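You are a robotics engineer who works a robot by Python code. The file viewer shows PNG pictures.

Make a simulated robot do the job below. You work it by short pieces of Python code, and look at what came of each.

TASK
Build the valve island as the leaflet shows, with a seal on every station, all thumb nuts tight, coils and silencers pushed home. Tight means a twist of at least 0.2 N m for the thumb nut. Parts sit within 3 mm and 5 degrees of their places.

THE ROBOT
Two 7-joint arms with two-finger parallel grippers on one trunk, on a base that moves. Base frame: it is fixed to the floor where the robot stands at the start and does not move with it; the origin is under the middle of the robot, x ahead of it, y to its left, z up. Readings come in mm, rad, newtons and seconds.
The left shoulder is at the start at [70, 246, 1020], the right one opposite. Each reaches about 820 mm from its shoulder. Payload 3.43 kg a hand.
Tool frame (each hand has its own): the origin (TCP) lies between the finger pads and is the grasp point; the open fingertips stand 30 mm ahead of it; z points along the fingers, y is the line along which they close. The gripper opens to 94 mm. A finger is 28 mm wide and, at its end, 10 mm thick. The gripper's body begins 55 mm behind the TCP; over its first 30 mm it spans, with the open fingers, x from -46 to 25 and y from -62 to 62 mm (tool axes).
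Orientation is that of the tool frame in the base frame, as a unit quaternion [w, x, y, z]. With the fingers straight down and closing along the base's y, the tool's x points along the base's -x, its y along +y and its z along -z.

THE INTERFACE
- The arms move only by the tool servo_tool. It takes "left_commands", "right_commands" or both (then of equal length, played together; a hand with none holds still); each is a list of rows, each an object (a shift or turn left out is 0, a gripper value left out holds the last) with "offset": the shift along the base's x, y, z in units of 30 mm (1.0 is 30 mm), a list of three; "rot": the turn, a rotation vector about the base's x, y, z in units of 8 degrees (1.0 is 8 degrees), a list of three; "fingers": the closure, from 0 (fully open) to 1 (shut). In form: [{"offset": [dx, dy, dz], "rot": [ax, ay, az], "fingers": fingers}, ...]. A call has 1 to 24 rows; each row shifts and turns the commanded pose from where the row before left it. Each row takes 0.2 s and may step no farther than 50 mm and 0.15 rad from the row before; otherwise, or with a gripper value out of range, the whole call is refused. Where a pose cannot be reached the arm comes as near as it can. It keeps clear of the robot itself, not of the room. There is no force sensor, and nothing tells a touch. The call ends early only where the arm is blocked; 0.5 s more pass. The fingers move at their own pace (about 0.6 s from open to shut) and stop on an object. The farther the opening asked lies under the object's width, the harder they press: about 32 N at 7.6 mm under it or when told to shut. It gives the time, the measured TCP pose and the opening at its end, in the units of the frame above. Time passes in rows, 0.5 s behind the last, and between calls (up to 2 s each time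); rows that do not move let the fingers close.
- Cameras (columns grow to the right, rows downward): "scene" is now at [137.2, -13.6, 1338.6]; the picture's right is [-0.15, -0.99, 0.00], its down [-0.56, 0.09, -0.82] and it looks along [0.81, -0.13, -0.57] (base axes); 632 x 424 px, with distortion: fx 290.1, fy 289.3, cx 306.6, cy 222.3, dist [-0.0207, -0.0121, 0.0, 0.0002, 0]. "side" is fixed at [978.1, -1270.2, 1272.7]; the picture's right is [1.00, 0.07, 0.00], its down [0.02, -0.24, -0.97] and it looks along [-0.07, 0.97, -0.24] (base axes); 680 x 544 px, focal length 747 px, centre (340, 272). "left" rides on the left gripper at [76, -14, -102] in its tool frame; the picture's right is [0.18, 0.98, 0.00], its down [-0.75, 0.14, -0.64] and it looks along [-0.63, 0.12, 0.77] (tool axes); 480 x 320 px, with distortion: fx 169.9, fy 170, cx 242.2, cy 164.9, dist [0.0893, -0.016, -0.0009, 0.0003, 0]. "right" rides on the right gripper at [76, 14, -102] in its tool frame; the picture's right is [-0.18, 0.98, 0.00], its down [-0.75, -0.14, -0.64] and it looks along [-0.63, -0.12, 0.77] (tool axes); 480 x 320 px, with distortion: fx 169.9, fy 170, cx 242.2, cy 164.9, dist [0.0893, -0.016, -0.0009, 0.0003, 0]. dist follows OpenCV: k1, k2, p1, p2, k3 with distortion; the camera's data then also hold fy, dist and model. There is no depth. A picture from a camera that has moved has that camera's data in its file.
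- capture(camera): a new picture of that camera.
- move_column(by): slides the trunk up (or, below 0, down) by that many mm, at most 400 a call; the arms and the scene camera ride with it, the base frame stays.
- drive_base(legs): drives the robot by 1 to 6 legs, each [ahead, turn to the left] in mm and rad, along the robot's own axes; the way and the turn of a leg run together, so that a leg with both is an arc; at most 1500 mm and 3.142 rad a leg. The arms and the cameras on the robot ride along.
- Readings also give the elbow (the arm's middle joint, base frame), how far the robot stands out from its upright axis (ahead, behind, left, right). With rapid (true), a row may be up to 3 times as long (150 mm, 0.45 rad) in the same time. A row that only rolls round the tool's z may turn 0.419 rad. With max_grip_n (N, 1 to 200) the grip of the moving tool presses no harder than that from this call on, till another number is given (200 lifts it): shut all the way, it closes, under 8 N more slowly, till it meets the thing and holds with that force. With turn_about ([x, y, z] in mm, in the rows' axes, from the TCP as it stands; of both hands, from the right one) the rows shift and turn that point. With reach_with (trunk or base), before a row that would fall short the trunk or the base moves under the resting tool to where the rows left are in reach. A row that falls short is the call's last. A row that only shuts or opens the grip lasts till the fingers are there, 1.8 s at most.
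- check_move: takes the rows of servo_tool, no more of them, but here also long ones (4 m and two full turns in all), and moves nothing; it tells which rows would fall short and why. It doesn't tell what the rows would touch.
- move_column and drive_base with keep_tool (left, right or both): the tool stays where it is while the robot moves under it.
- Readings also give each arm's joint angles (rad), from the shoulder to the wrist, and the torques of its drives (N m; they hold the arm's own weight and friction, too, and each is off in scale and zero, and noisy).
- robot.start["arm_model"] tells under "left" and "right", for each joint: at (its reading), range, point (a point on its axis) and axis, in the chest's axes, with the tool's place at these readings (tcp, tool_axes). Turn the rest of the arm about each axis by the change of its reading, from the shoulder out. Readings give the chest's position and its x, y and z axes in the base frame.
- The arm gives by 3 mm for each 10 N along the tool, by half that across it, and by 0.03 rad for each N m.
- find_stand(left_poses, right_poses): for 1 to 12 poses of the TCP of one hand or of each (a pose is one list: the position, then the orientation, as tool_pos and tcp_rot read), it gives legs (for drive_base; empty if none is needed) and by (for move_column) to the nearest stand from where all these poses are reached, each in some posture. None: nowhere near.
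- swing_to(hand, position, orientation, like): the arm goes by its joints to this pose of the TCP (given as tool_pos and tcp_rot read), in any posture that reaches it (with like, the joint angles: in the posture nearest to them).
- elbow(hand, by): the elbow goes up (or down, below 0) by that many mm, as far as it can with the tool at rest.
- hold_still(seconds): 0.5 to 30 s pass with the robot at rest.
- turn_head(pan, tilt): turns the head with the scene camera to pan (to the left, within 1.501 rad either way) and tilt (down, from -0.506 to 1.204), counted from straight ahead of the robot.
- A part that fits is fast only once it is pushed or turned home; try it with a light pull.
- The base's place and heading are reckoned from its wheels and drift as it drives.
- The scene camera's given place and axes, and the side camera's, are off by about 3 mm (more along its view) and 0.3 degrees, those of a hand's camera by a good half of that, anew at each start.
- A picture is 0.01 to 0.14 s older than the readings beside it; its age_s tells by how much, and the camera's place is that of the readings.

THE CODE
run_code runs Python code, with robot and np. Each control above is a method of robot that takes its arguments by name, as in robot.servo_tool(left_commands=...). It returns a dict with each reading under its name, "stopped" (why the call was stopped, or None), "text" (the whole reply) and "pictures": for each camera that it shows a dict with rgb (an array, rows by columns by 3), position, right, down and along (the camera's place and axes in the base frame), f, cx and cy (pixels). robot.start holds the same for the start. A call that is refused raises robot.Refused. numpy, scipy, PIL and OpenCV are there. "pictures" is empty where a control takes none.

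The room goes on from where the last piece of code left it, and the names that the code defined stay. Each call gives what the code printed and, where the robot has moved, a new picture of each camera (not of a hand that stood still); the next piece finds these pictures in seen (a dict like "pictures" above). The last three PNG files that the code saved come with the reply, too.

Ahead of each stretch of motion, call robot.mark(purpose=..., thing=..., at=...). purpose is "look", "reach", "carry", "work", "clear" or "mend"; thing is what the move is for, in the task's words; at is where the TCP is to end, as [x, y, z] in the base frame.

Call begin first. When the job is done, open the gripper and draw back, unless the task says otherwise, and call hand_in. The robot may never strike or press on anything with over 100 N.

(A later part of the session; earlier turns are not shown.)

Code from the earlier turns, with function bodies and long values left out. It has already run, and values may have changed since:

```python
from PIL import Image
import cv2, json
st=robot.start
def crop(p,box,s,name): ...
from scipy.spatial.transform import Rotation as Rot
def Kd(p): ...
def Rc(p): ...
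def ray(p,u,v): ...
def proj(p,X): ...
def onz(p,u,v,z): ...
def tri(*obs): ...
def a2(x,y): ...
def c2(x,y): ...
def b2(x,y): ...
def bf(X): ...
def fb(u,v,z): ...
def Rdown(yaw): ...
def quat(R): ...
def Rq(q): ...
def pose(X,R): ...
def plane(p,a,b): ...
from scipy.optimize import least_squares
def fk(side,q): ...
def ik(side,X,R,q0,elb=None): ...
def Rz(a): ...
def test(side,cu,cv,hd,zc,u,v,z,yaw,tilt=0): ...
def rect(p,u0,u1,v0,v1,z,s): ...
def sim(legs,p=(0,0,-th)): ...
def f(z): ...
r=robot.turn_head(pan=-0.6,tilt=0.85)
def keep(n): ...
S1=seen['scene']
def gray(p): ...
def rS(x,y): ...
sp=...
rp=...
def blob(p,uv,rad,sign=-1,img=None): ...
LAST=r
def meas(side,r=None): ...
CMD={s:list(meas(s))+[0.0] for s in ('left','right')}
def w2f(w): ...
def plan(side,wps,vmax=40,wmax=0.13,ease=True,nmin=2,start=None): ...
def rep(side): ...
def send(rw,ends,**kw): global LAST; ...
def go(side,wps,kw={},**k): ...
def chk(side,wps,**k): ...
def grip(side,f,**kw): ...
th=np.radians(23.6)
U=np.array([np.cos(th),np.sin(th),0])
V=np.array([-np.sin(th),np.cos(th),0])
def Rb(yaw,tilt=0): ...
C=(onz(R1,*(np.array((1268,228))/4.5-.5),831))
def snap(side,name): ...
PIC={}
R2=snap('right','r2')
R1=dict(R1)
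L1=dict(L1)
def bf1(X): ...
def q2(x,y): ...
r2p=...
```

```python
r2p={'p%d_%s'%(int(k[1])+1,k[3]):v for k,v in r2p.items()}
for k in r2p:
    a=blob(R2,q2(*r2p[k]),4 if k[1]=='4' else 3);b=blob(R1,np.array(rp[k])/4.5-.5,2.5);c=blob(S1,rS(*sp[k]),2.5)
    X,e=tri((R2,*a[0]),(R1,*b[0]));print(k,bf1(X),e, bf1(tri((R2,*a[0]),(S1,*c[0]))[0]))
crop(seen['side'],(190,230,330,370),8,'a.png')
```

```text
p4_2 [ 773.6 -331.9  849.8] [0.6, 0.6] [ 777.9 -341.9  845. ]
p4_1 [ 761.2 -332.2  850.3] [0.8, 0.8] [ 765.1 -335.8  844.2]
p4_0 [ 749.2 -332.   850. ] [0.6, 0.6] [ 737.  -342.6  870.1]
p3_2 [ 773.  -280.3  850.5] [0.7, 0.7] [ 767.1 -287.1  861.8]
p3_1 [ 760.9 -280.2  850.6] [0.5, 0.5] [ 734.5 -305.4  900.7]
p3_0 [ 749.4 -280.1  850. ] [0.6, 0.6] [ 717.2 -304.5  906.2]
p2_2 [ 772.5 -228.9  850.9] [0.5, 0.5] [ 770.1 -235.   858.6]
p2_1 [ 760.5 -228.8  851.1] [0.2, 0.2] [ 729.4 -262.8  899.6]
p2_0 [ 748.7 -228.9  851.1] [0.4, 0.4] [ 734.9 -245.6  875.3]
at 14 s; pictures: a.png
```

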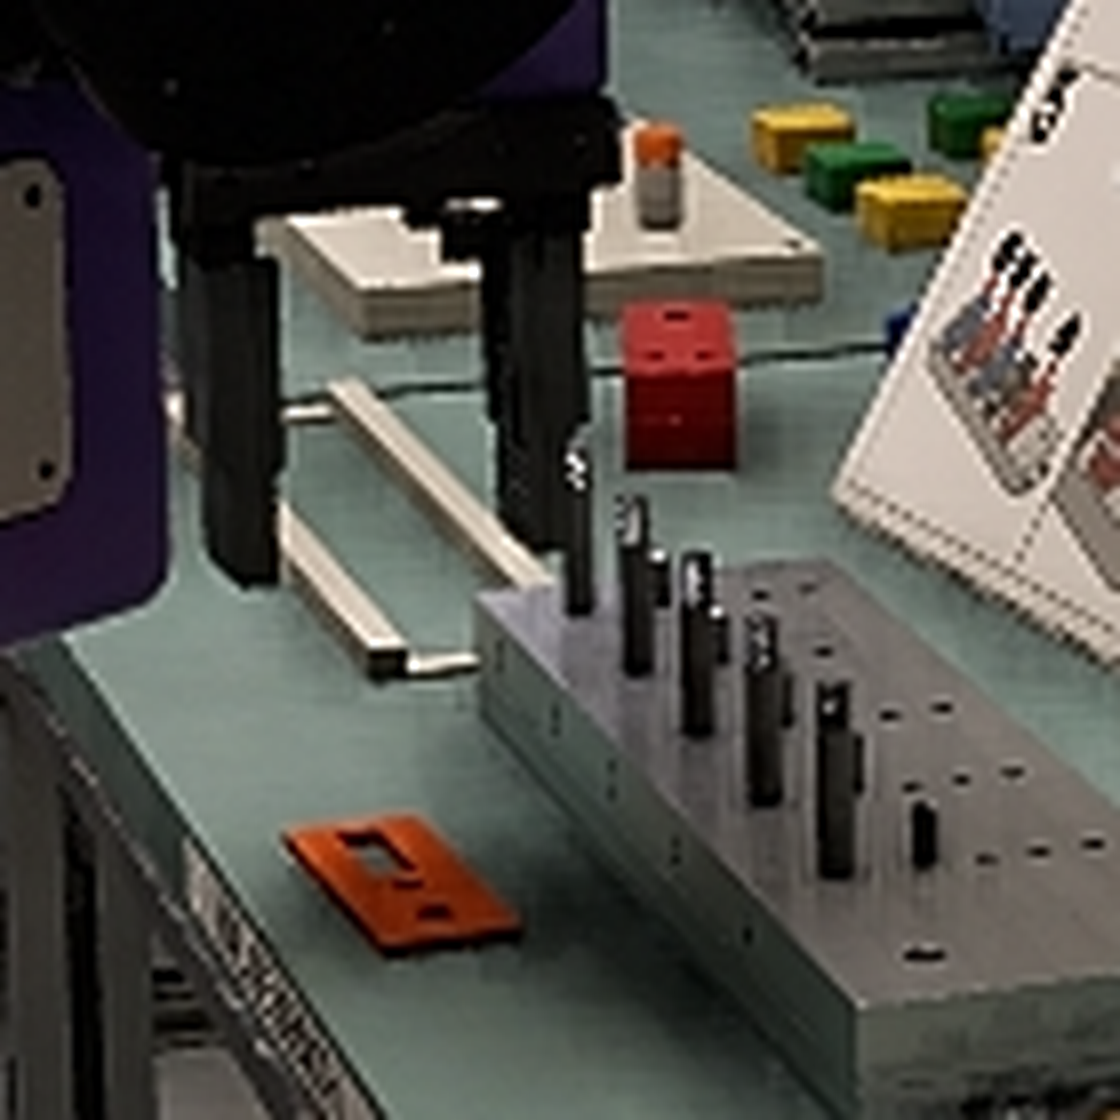

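```python
from scipy.ndimage import map_coordinates, gaussian_filter
from scipy.spatial import ConvexHull
HE={'right':np.zeros(6),'left':np.zeros(6)}   # mount correction in camera axes: mm, rad
def cal(p,he=None,dp=None):
    he=HE[p['side']] if he is None else he
    if dp is not None: he=he+dp
    R=Rc(p);q=dict(p);q['position']=p['position']+R.T@he[:3]
    R2_=Rot.from_rotvec(he[3:]).as_matrix().T@R
    q['right'],q['down'],q['along']=R2_
    return q
def chan(p,kind):
    a=p['rgb'].astype(float)
    return {'orange':a[...,0]-a[...,1],'red':a[...,0]-a[...,1],'blue':a[...,2]-a[...,1],'dark':-a.mean(2),'bright':a.mean(2),'brass':a[...,0]-a[...,2]}[kind]
def box_pts(T,dims):
    X,R=T;L,W,z0,z1=dims
    return np.array([X+R@np.array([a*L/2,b*W/2,z]) for z in (z0,z1) for a,b in ((-1,-1),(1,-1),(1,1),(-1,1))])
def sil_edges(p,C):
    Y=(C-p['position'])@Rc(p).T;xy=Y[:,:2]/Y[:,2:]
    h=ConvexHull(xy).vertices
    return [(h[i],h[(i+1)%len(h)]) for i in range(len(h))]
def find_edges(p,C,img,edges,search=3,step=2.0,mask=None,thr=4):
    out=[];cen=proj(p,C.mean(0))[0];g=gaussian_filter(img,0.5)
    for i,j in edges:
        a,b=proj(p,C[[i,j]]);n=int(np.linalg.norm(b-a)/step)
        if n<4: continue
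        for t in np.linspace(0,1,n+1)[1:-1]:
            if min(t,1-t)*np.linalg.norm(b-a)<2.5: continue
            x,x2=proj(p,[C[i]+t*(C[j]-C[i]),C[i]+(t+.01)*(C[j]-C[i])]);d=(x2-x)/np.linalg.norm(x2-x);nn=np.array([d[1],-d[0]])
            if nn@(x-cen)<0: nn=-nn
            if not(4<x[0]<img.shape[1]-5 and 4<x[1]<img.shape[0]-5): continue
            if mask is not None and mask[int(round(x[1])),int(round(x[0]))]: continue
            s=np.arange(-search-2,search+2.01,.25);pr=np.mean([map_coordinates(g,[x[1]+s*nn[1]+o*d[1],x[0]+s*nn[0]+o*d[0]],order=3,mode='nearest',prefilter=False) for o in (-.7,0,.7)],0)
            gr=-np.gradient(pr,.25);k=8+np.argmax(gr[8:-8])
            if gr[k]<thr or k in (8,len(s)-9): continue
            w=np.clip(gr[k-8:k+9]-.4*gr[k],0,None);s0=(w@s[k-8:k+9])/w.sum()
            out.append((i,j,x+s0*nn))
    return out
def undist(p,px):
    K,d=Kd(p);x=cv2.undistortPointsIter(np.array(px,float).reshape(-1,1,2),K,d,None,None,(3,100,1e-9))[:,0]
    return np.c_[x,np.ones(len(x))]
def pack(p,E): return np.array([e[0] for e in E]),np.array([e[1] for e in E]),undist(p,[e[2] for e in E])
def edge_res(p,C,pk):
    I,J,x=pk;Y=(C-p['position'])@Rc(p).T;n=np.cross(Y[I],Y[J]);n/=np.linalg.norm(n[:,:2],axis=1)[:,None]
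    return (n*x).sum(1)*p['f']
def show(p,box,s,name,pts=(),lines=(),gain=1):
    im=np.clip(255*(p['rgb']/255.)**(1/gain),0,255).astype(np.uint8)
    im=np.array(Image.fromarray(im).crop(box).resize((int((box[2]-box[0])*s),int((box[3]-box[1])*s)),Image.BICUBIC))
    tf=lambda x:(np.array(x)+.5-box[:2])*s-.5
    for l in lines:
        cv2.polylines(im,[np.round(tf(l)*16).astype(np.int32)],False,(0,255,255),1,cv2.LINE_AA,4)
    for x in pts: cv2.circle(im,tuple(int(round(a*16)) for a in tf(x)),32,(0,255,0),-1,cv2.LINE_AA,4)
    Image.fromarray(im).save(name)
def seg(p,A,B): return proj(p,np.linspace(A,B,12))
def boxlines(p,C): return [seg(p,C[i],C[j]) for i,j in [(0,1),(1,2),(2,3),(3,0),(4,5),(5,6),(6,7),(7,4),(0,4),(1,5),(2,6),(3,7)]]
def circ(p,X,r,R=np.eye(3)):
    t=np.linspace(0,2*np.pi,33);return proj(p,X+r*(np.c_[np.cos(t),np.sin(t),0*t]@R.T))
def Tb(u,v,z,yaw): return fb(u,v,z),Rz(th+np.radians(yaw))
z=np.array([646,-276,823,92.4,84,32.])
for it,sr in enumerate((4,2,1.5)):
    C=box_pts(Tb(*z[:4]),(z[4],z[5],-2,0))
    EE=[(p,find_edges(p,C,chan(p,'orange'),sil_edges(p,C),sr)) for p in (R1,R2)];PK=[(p,pack(p,E)) for p,E in EE]
    s=least_squares(lambda z:np.concatenate([edge_res(p,box_pts(Tb(*z[:4]),(z[4],z[5],-2,0)),k) for p,k in PK]),z,loss='soft_l1',f_scale=.3);z=s.x
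    print(z,np.std(s.fun),len(s.fun))
show(R2,(200,50,280,150),10,'a.png',[e[2] for e in EE[1][1]],boxlines(R2,C),1.5)
for n,a,rad in [('hole',(946,326),6),('pin',(966,432),4)]:
    b=blob(R2,q2(*a),rad,img=chan(R2,'orange'));X,R=Tb(*z[:4]);print(n,R.T@(onz(R2,*b[0],z[2]-.5)-X))
```

```text
[ 646.663 -273.905  823.597   92.84    82.955   32.002] 0.1195700525588546 130
[ 646.666 -273.919  823.63    92.848   82.948   31.994] 0.12211741981817319 126
[ 646.666 -273.919  823.631   92.848   82.948   31.994] 0.12209791840661624 126
hole [-25.535  -0.009  -0.5  ]
pin [-6.071 -0.076 -0.5  ]
at 14 s; pictures: a.png
```

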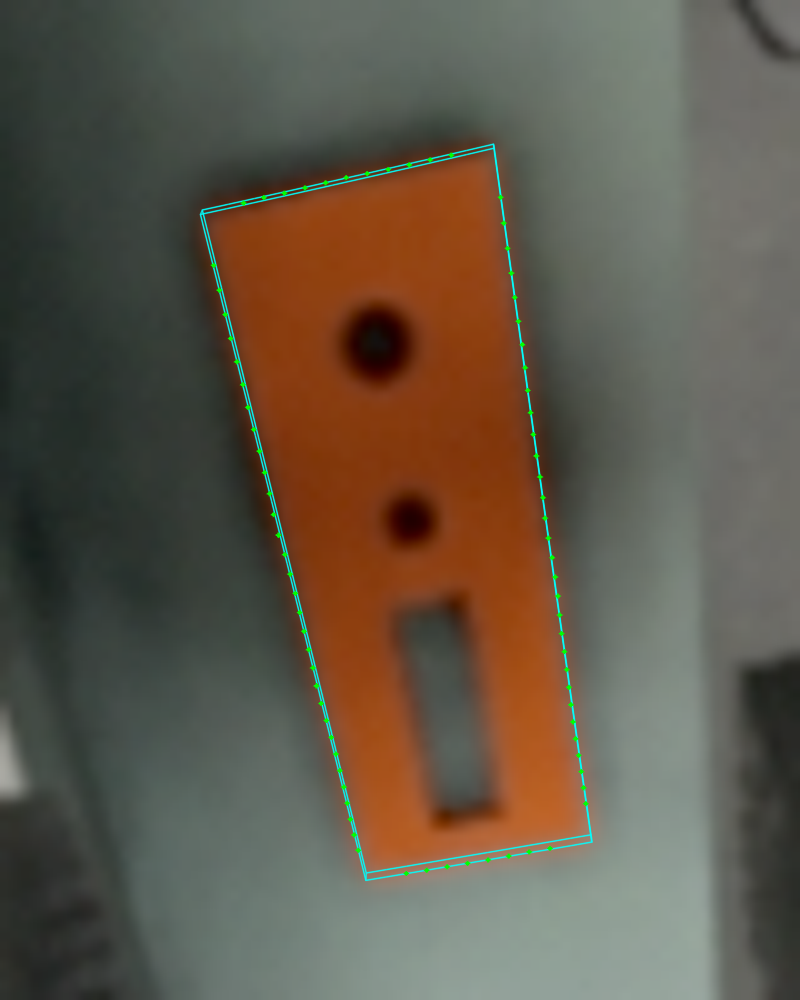

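```python
NOM={}
def toolcam(side,he=None):
    s=1 if side=='right' else -1
    p0=st['pictures'][side];Rt=np.diag([-1.,1,-1])
    al=np.array([-.6315,-.1177*s,.7664]);ri=np.array([-.1835*s,.983,0]);dn=np.cross(al,ri)
    q={k:p0[k] for k in ('f','fy','cx','cy','dist')};q.update(position=np.array([76.4,14.2*s,-101.6]),right=ri,down=dn,along=al,side=side)
    return q
TC=toolcam('right')
def fingl(T,w,hw=14): 
    L=[]
    for s in (-1,1):
        c=np.array([[hw,s*w/2,30],[-hw,s*w/2,30],[-hw,s*(w/2+10),30],[hw,s*(w/2+10),30],[hw,s*w/2,30],[hw,s*w/2,0],[-hw,s*w/2,0],[-hw,s*w/2,30]])
        L.append(proj(T,c))
    return L
show(R1,(140,90,350,200),7,'a.png',lines=fingl(TC,93.9),gain=1.8)
show(R2,(150,100,340,200),8,'b.png',lines=fingl(TC,56.5),gain=2.2)
show(L1,(130,90,350,200),7,'c.png',lines=fingl(toolcam('left'),94),gain=1.8)
```

```text
at 14 s; pictures: a.png, b.png, c.png
```

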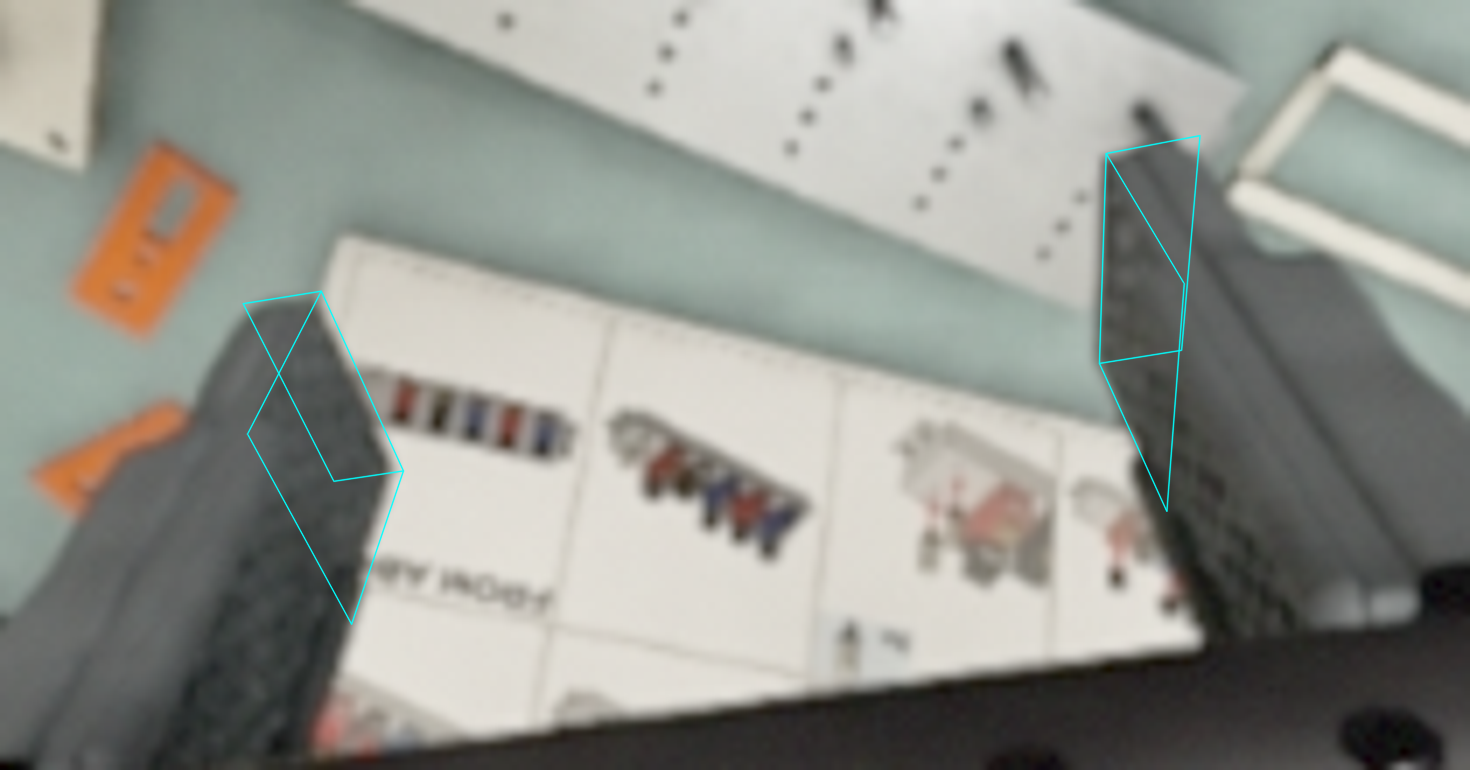

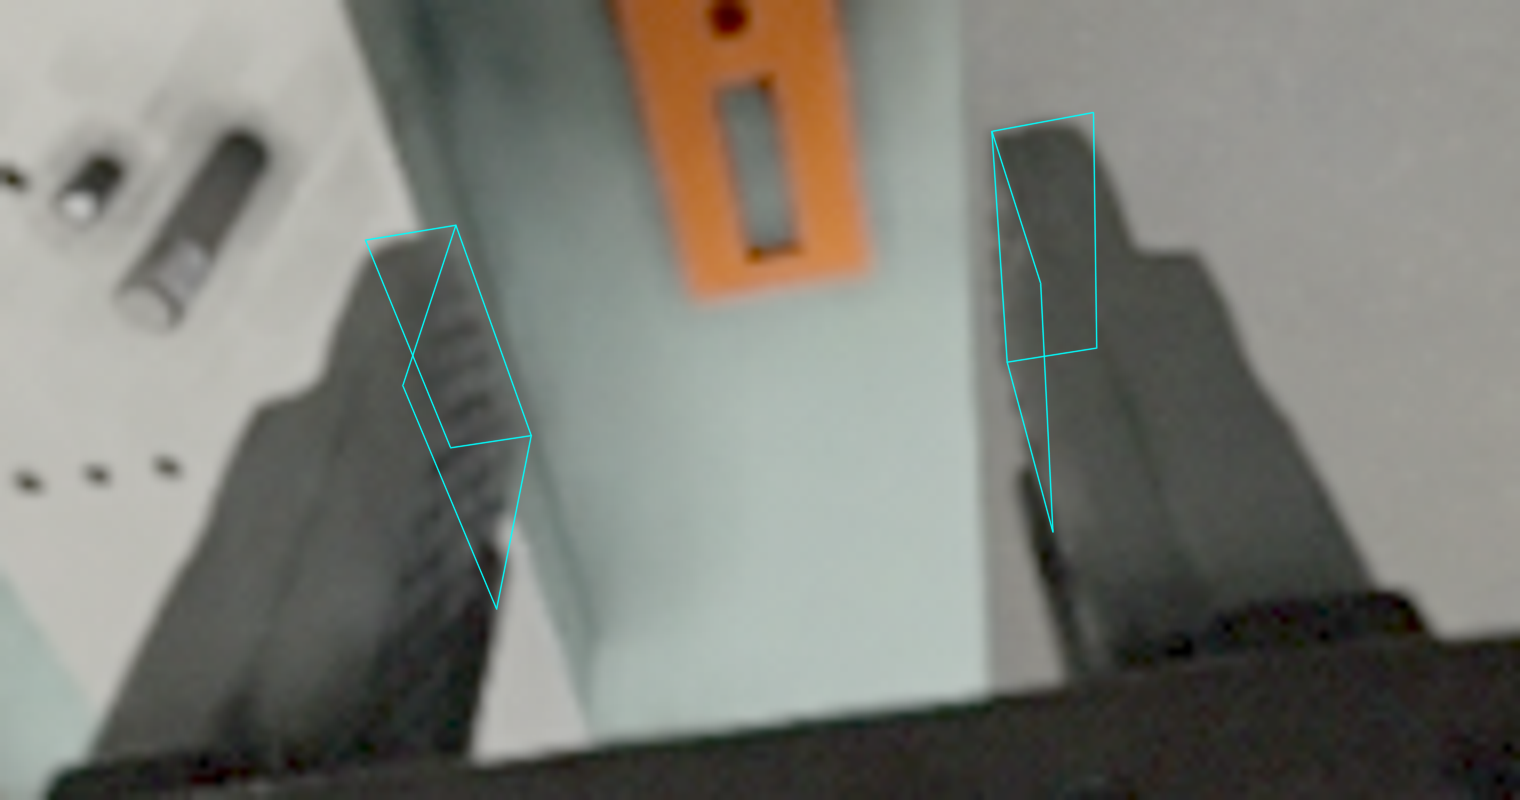

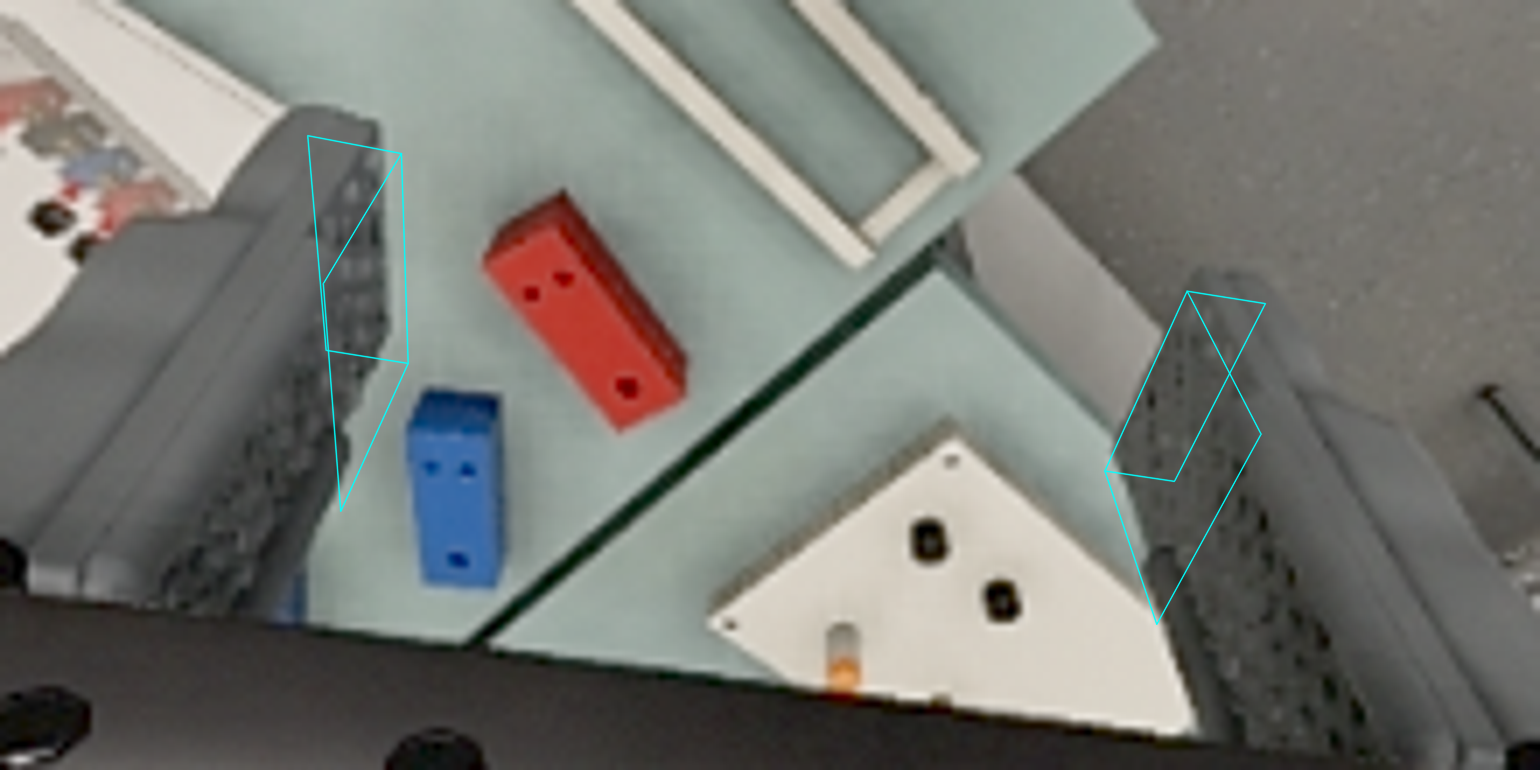

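```python
Xs,Rs=Tb(*z[:4]);G=Xs+Rs@np.array([-10,0,0]);G[2]=856
go('right',[(G,Rb(92.85),w2f(46))],vmax=30)
```

```text
right t 15.9 uvz [ 646.  -281.9  856.7] err [-1.2  2.   0.7] rot err [ 0.13 -0.22  0.21] w 46.0 q [ 2.04  0.3   0.95  2.18 -1.13 -1.11  0.97] elb [ 803. -509. 1240.] stop None
at 16 s; pictures: scene, right, side
```

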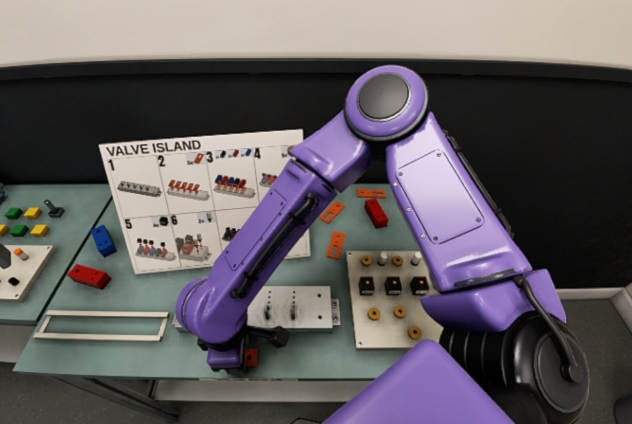

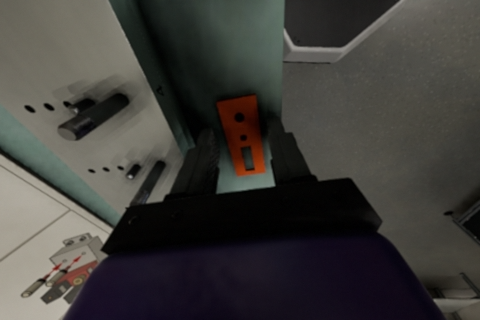

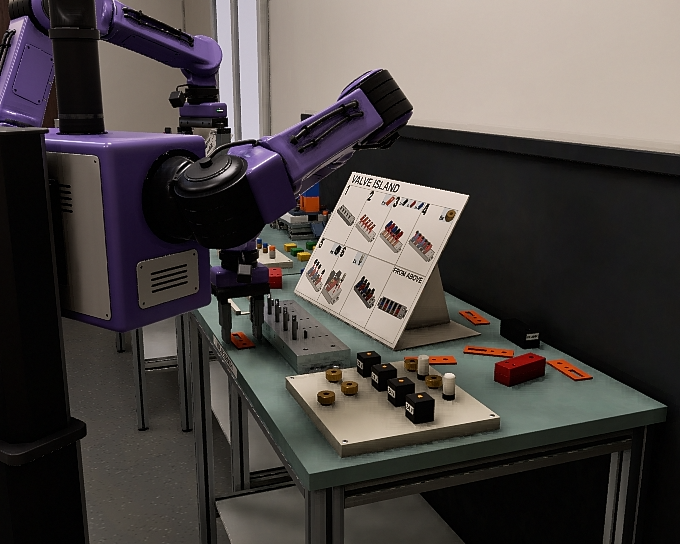

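```python
R3=snap('right','r3')
def camtcp(p):
    T=toolcam(p['side']);Rt=Rc(p).T@Rc(T);return p['position']-Rt@T['position'],Rt
for p in (R2,R3):
    X,R=camtcp(p);print(bf1(X),bf1(X-p['cmd'][0]),bf1(p['tcp'][0]-X),np.degrees(Rot.from_matrix(R@p['cmd'][1].T).as_rotvec()))
def fmask(p,w,grow=1.0):
    T=toolcam(p['side']);m=np.zeros(p['rgb'].shape[:2],np.uint8)
    if np.any(HE[p['side']]): T=cal(T)
    for s in (-1,1):
        c=np.array([[a*(14+grow),s*y,zz] for a in (-1,1) for y,zz in ((w/2-grow,30+grow),(w/2+10+grow,30+grow),(w/2-2-grow,0),(w/2+22,0),(w/2-3,-50),(w/2+25,-50))])
        cv2.fillConvexPoly(m,cv2.convexHull(np.round(proj(T,c)).astype(np.int32)),1)
    pl=np.array([[0,320],[100,245],[125,205],[350,174],[385,215],[480,320]] if p['side']=='right' else [[0,320],[80,215],[115,172],[355,194],[400,250],[480,320]])
    cv2.fillPoly(m,[pl.astype(np.int32)],1)
    return m>0
R1['w']=94
for PP in ((R1,R2,R3),(R2,R3)):
  for it,sr in enumerate((3,1.5)):
    C=box_pts(Tb(*z[:4]),(z[4],z[5],-2,0))
    EE=[(p,find_edges(p,C,chan(p,'orange'),sil_edges(p,C),sr,mask=fmask(p,p['w']))) for p in PP];PK=[(p,pack(p,E)) for p,E in EE]
    s=least_squares(lambda z:np.concatenate([edge_res(p,box_pts(Tb(*z[:4]),(z[4],z[5],-2,0)),k) for p,k in PK]),z,loss='soft_l1',f_scale=.3);z=s.x
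  print(z,np.std(s.fun),len(s.fun))
show(R3,(180,80,300,190),9,'a.png',[e[2] for e in EE[-1][1]],boxlines(R3,C)+fingl(TC,46),1.8)
show(R3,(0,60,200,220),7,'b.png',gain=1.8)
crop(seen['side'],(200,290,290,360),12,'c.png')
```

```text
[ 645.  -276.8  930.6] [-0.2  1.  -0.4] [-0.6  0.7  0.1] [ 0.047 -0.187  0.058]
[ 647.2 -282.1  857.2] [-0.   1.8  1.2] [-1.2  0.2 -0.5] [-0.002 -0.235  0.102]
[ 646.59  -273.522  823.929   92.86    81.637   31.569] 0.31651814544604584 223
[ 646.569 -273.665  824.211   92.86    81.41    31.462] 0.30049362699935384 179
at 16 s; pictures: a.png, b.png, c.png
```

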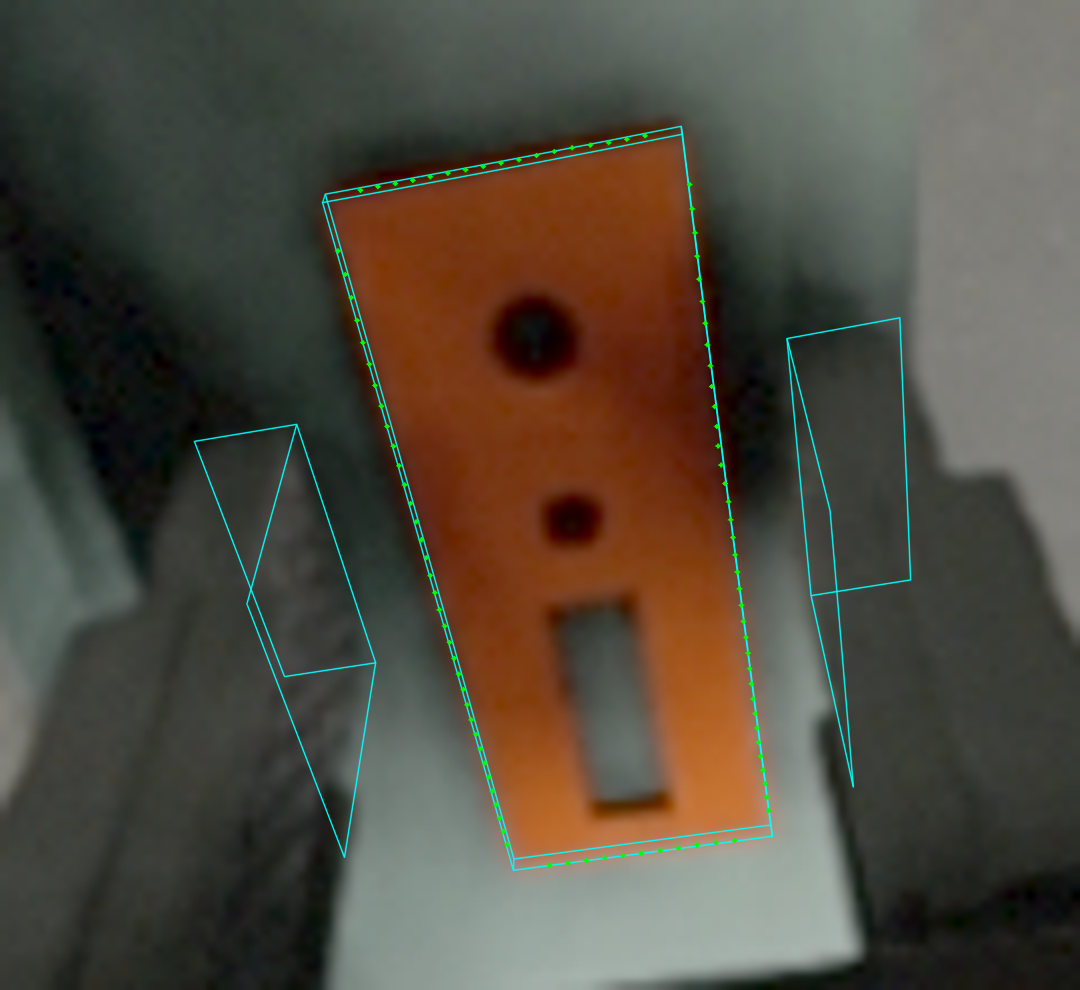

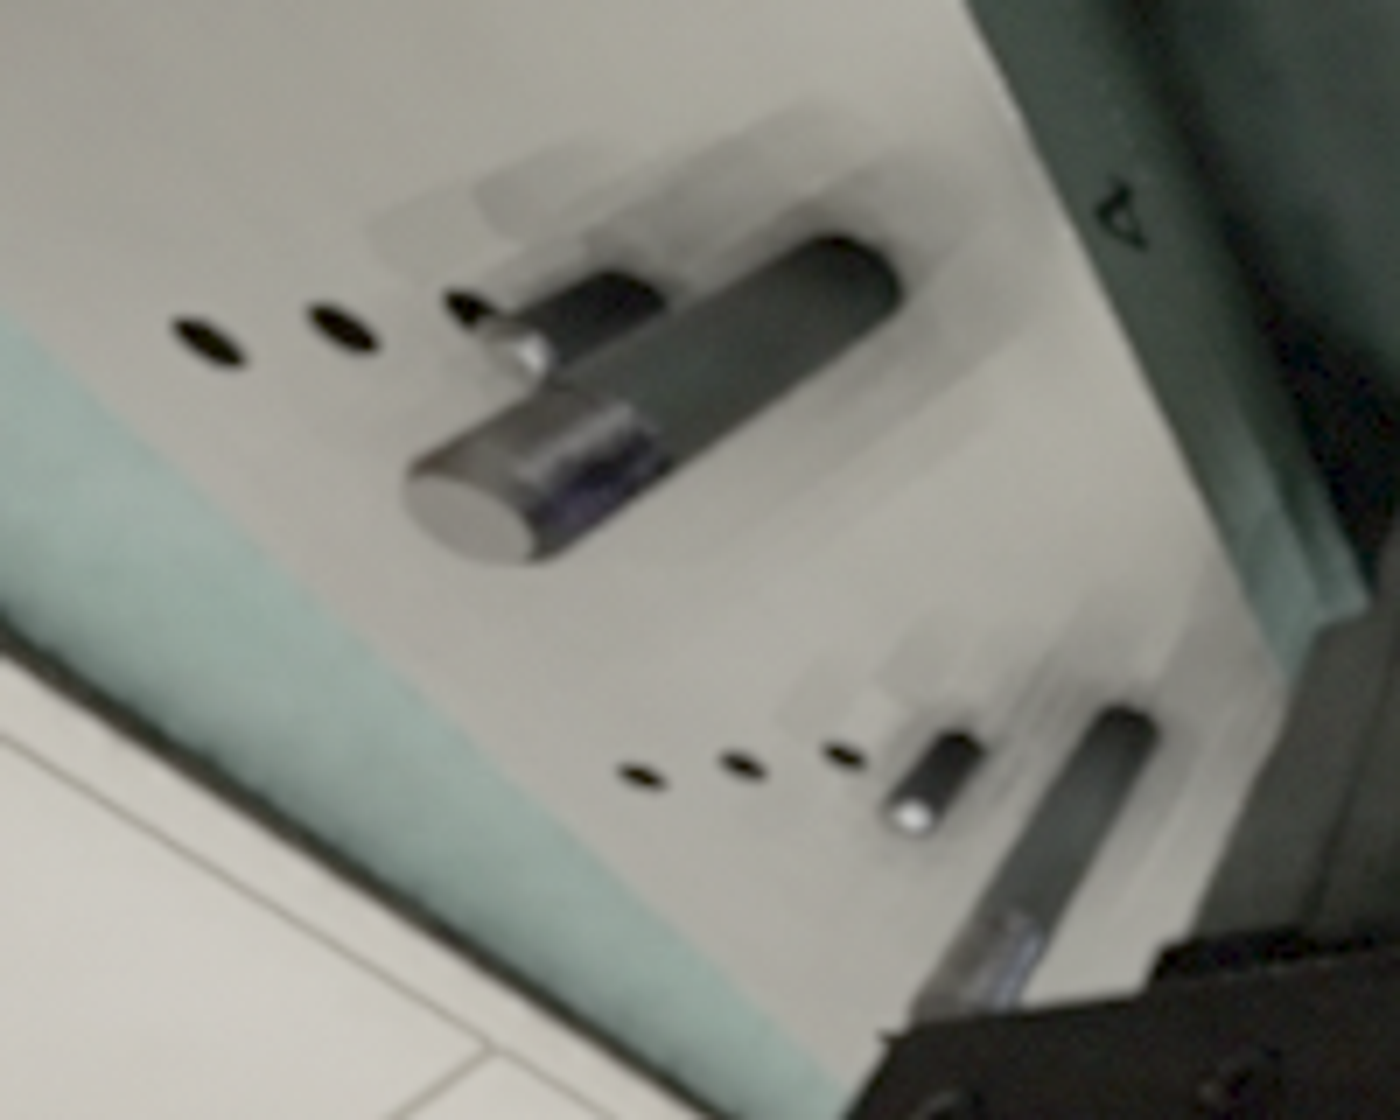

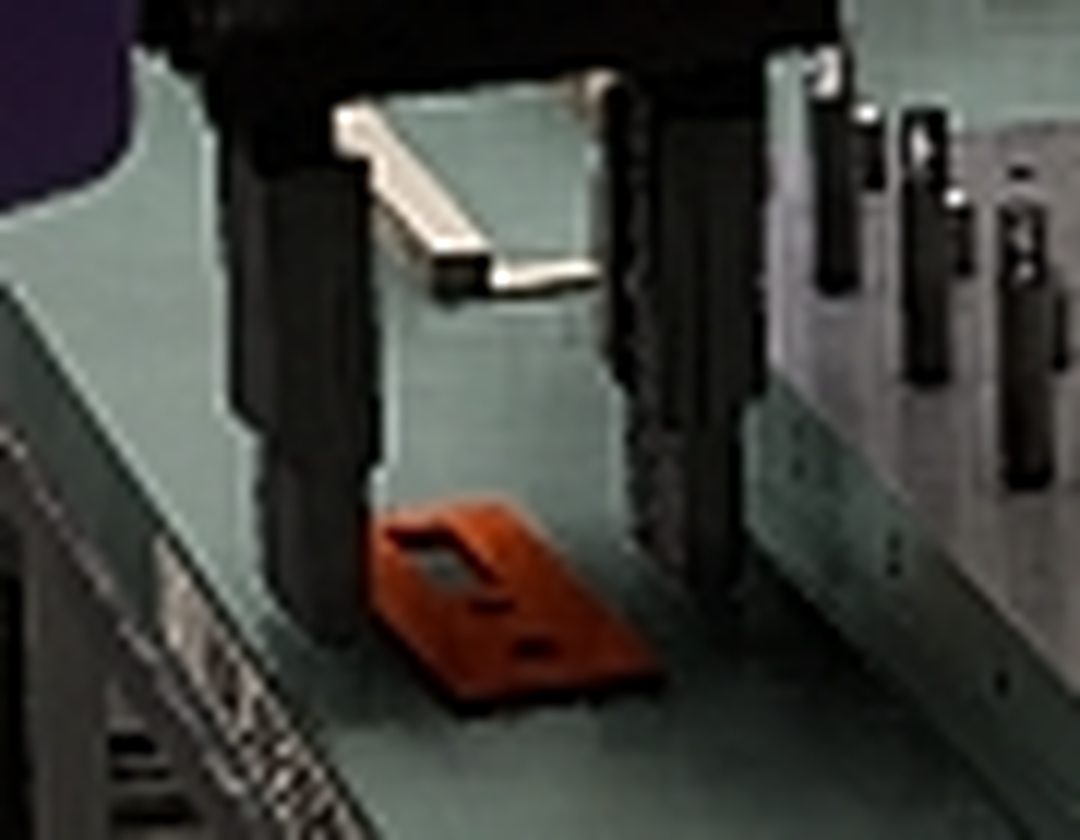

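```python
G=CMD['right'][0].copy();G[2]=849.5
rows,e=plan('right',[(G,None,None)],nmin=2)
rows+= [dict(offset=[0,0,0]),dict(fingers=1.0)];e[2]=1.0
send({'right':rows},{'right':e},max_grip_n=15)
print(LAST['right_joint torques'])
```

```text
right t 18.0 uvz [ 646.3 -282.6  851.2] err [-0.8  1.3  1.7] rot err [ 0.1  -0.06  0.11] w 31.9 q [ 2.03  0.29  0.93  2.17 -1.15 -1.09  0.97] elb [ 803. -506. 1237.] stop None
[10.93, 1.39, 6.17, -0.76, -0.05, -0.06, 0.0]
at 18 s; pictures: scene, right, side
```

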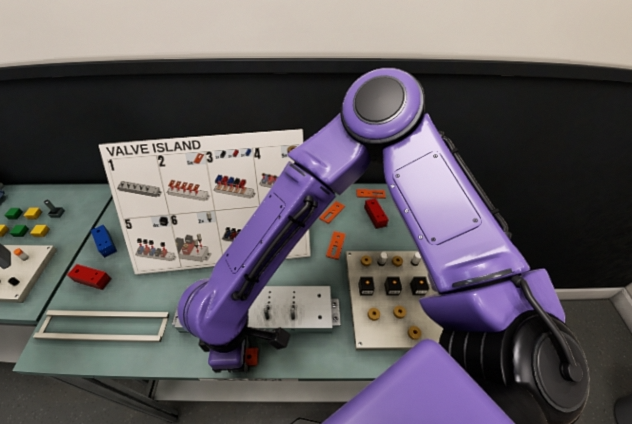

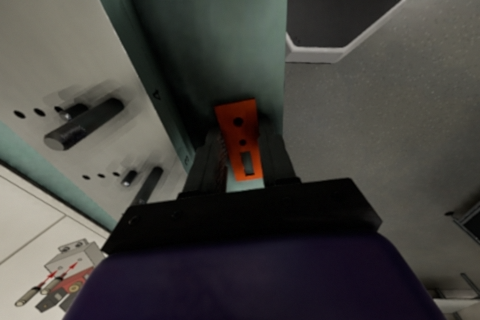

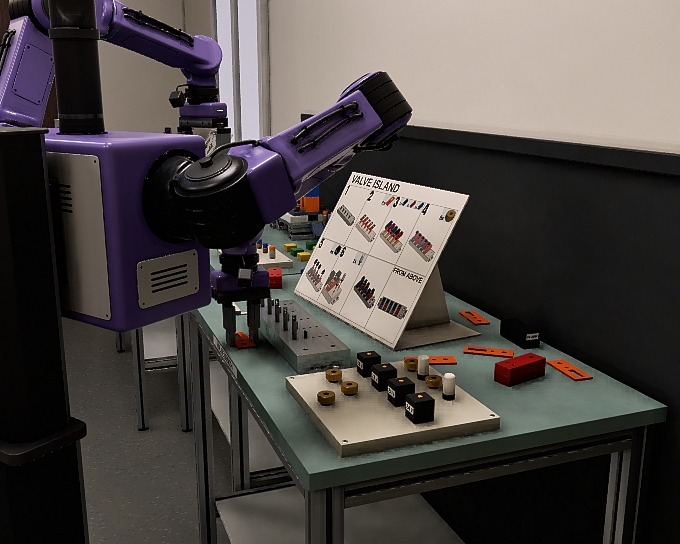

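```python
R4=snap('right','r4')
MAN=dict(u=715.,v=-280.3,z=850.5,yaw=0.,a=34.,pin=20.,rs=4.,rp=2.5,hs=46.,hp=16.,pitch=52.)
def mpt(M,k,x,y=0,h=0):
    X,R=Tb(M['u'],M['v'],M['z'],M['yaw']);return X+R@np.array([x,(3-k)*M['pitch']+y,h])
def cyl_sil(p,B,r,h0,h1,ax=np.array([0,0,1.])):
    d=p['position']-B;d=d-ax*(d@ax);D=np.linalg.norm(d);d/=D;t=np.cross(ax,d);c=r/D;s=np.sqrt(1-c*c)
    return np.array([B+r*(c*d+sg*s*t)+ax*h for sg in (1,-1) for h in (h0,h1)])
def manlines(p,M,ks=range(1,6)):
    L=[]
    for k in ks:
        for x,r_,h in ((0,M['rs'],M['hs']),(M['pin'],M['rp'],M['hp'])):
            B=mpt(M,k,x)
            if (B-p['position'])@p['along']<25: continue
            C=cyl_sil(p,B,r_,0,h);L+=[seg(p,C[0],C[1]),seg(p,C[2],C[3]),circ(p,B,r_),circ(p,B+[0,0,h],r_)]
        for j in range(3):
            if (mpt(M,k,40)-p['position'])@p['along']>25: L.append(circ(p,mpt(M,k,M['a']+12*j),2))
    return L
show(R3,(0,60,200,220),7,'a.png',lines=manlines(R3,MAN,(2,3,4)),gain=1.8)
show(R2,(80,40,220,170),9,'b.png',lines=manlines(R2,MAN,(2,3,4)),gain=1.5)
show(R4,(180,80,300,200),9,'c.png',lines=fingl(TC,31.9),gain=1.8)
```

```text
at 18 s; pictures: a.png, b.png, c.png
```

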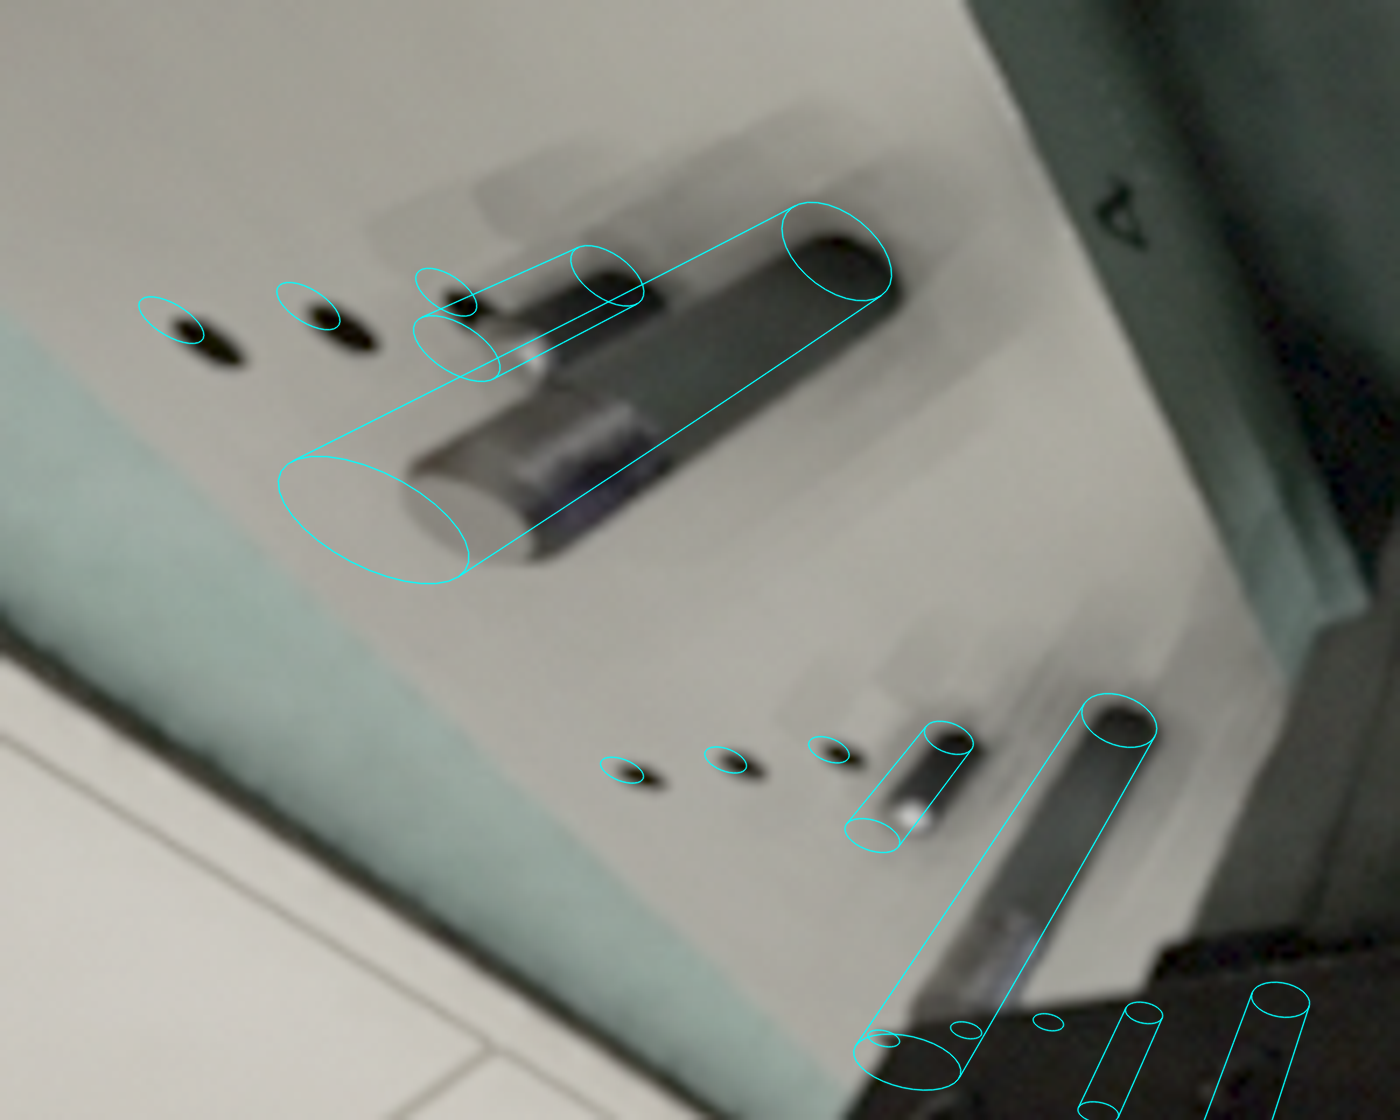

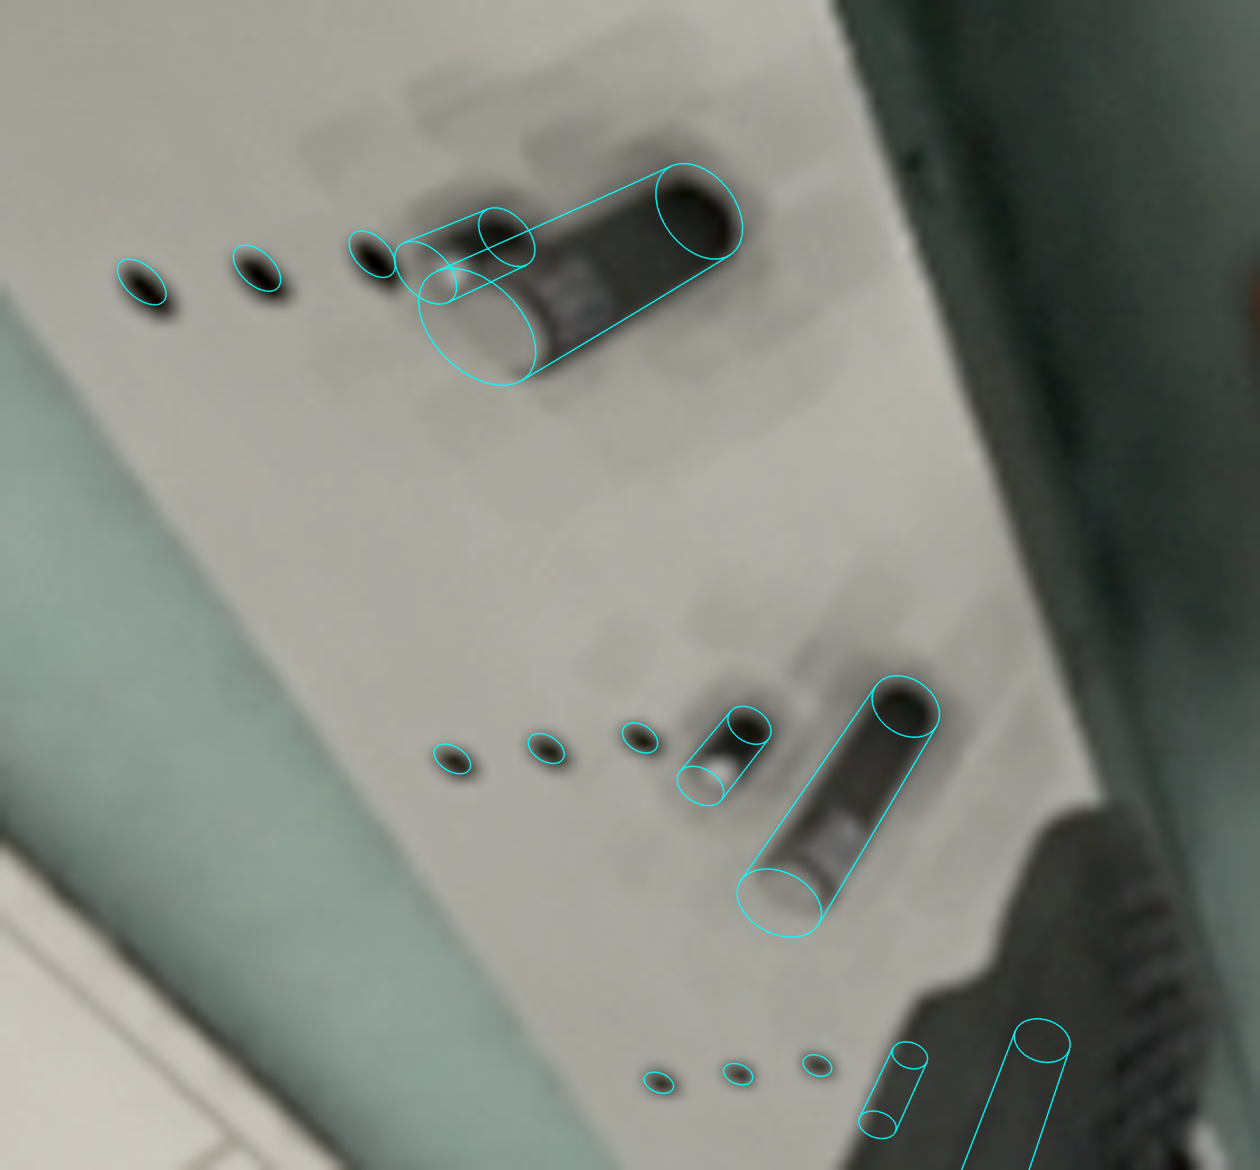

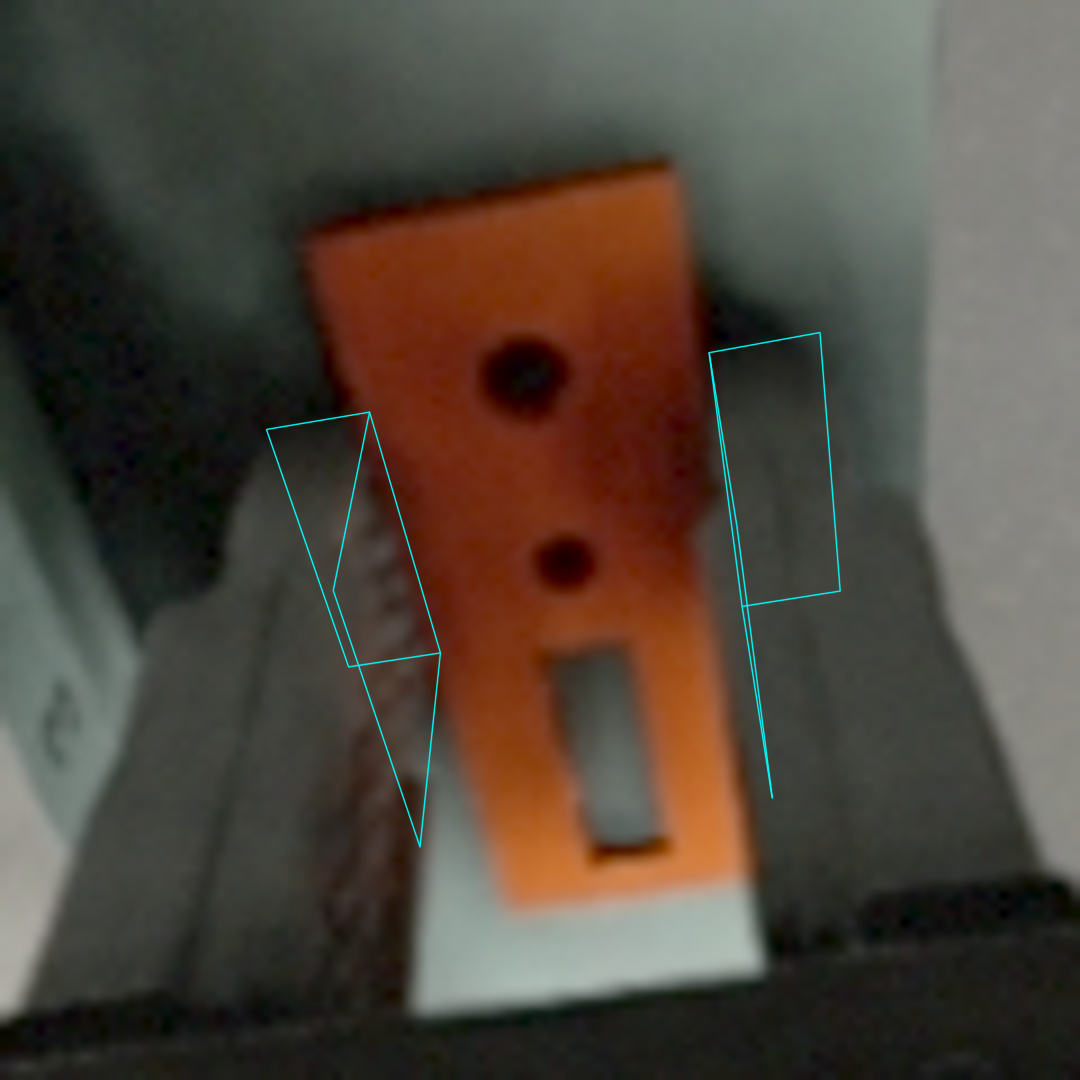

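```python
OBS={}
def addports(name,seeds):
    p=PIC[name];o=OBS.setdefault(name,dict(ports=[],cyl=[]));o['ports']=[]
    for (k,j),px in seeds.items():
        X=mpt(MAN,k,MAN['a']+12*j);c=circ(p,X,2);rad=max(2.5,np.ptp(c,axis=0).max()/2+1.8)
        b=blob(p,np.array(px,float),rad)
        if b is not None and b[1]<-15: o['ports'].append((k,j,b[0]))
addports('r1',{(int(k[1]),int(k[3])):np.array(v)/4.5-.5 for k,v in rp.items() if k[0]=='p' and k!='p1_0'})
addports('r2',{(int(k[1]),int(k[3])):q2(*v) for k,v in r2p.items()})
addports('r3',{k:np.array(v)/7+[-.5,59.5] for k,v in {(4,2):(208,342),(4,1):(343,328),(3,2):(641,776),(3,1):(742,766),(3,0):(843,755)}.items()})
addports('r4',{(4,2):(19,114.5),(4,1):(40,112.5),(3,2):(86.5,177.5),(3,1):(101.5,176),(3,0):(116.5,174)})
def top_pts(T,L,W): return box_pts(T,(L,W,0,0))[:4]
RECT=[(0,1),(1,2),(2,3),(3,0)]
SEALOBS=[]
for nm in ('r1','r2','r3'):
    p=PIC[nm];C=top_pts(Tb(*z[:4]),z[4],z[5]);SEALOBS.append((nm,pack(p,find_edges(p,C,chan(p,'orange'),RECT,2,mask=fmask(p,p['w'])))))
FREE=['u','v','z','yaw','a','pitch','rs']
DP={}
def ba(names,verbose=True):
    global MAN
    n=len(FREE)
    def unp(x):
        M=dict(MAN);M.update(zip(FREE,x[:n]));return M,x[n:n+6],x[n+6:n+12],x[n+12:n+18],x[n+18:].reshape(-1,6)
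    def f(x):
        M,sl,hr,hl,dp=unp(x);res=[hr[:3]/1.5,hr[3:]/.003,hl[:3]/2,hl[3:]/.003,[(M['pitch']-52)/.1,(sl[5]-32)/.3]]
        for i,nm in enumerate(names):
            p=cal(PIC[nm],hr if PIC[nm]['side']=='right' else hl,dp[i]);res+=[dp[i,:3]/.45,dp[i,3:]/.0012]
            o=OBS.get(nm,{})
            if o.get('ports'): res.append((proj(p,[mpt(M,k,M['a']+12*j) for k,j,_ in o['ports']])-np.array([b for _,_,b in o['ports']])).ravel()/.15)
            for k,pk in o.get('cyl',[]): res.append(edge_res(p,cyl_sil(p,mpt(M,k,0),M['rs'],0,40),pk)/.5)
            for n2,pk in SEALOBS:
                if n2==nm: res.append(edge_res(p,top_pts(Tb(*sl[:4]),sl[4],sl[5]),pk)/.6)
        return np.concatenate(res)
    x0=np.r_[[MAN[k] for k in FREE],z,HE['right'],HE['left'],np.concatenate([DP.get(nm,np.zeros(6)) for nm in names])]
    s=least_squares(f,x0,loss='soft_l1',f_scale=2,x_scale='jac')
    MAN,sl,HE['right'],HE['left'],dp=unp(s.x)
    sd=np.sqrt(np.diag(np.linalg.pinv(s.jac.T@s.jac)))
    for nm,d in zip(names,dp): DP[nm]=d
    if verbose:
        print({k:round(float(MAN[k]),2) for k in FREE},'sd',sd[:n],'\nseal',sl,'\nhe',HE['right'][:3],np.degrees(HE['right'][3:]),'sd',sd[n+6:n+9],'rms',np.std(s.fun))
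        for nm,d in zip(names,dp): print(nm,d[:3],np.degrees(d[3:]))
def cp(nm): return cal(PIC[nm],dp=DP.get(nm))
ba(['r1','r2','r3','r4'])
MAN['hs']=43;MAN['hp']=14;MAN['rs']=3.7
show(cp('r3'),(0,60,200,220),7,'a.png',lines=manlines(cp('r3'),MAN,(3,4)),gain=1.8)
show(cp('r2'),(80,40,220,170),9,'b.png',lines=manlines(cp('r2'),MAN,(2,3,4)),gain=1.5)
```

```text
{'u': 718.82, 'v': -279.41, 'z': 848.76, 'yaw': 0.05, 'a': 29.92, 'pitch': 52.01, 'rs': 4.0} sd [0.442 0.944 1.634 0.201 0.442 0.081 0.   ] 
seal [ 645.883 -272.782  820.232   92.86    84.575   32.287] 
he [ 0.069 -0.741 -0.625] [-0.095  0.123  0.099] sd [0.859 1.223 1.328] rms 0.32028091573484563
r1 [ 0.076 -0.195  0.169] [ 0.019 -0.006  0.014]
r2 [0.192 0.024 0.502] [-0.03   0.028  0.026]
r3 [ 0.263 -0.563 -0.654] [0.022 0.016 0.011]
r4 [-0.618  0.757 -0.132] [-0.026 -0.02  -0.037]
at 18 s; pictures: a.png, b.png
```

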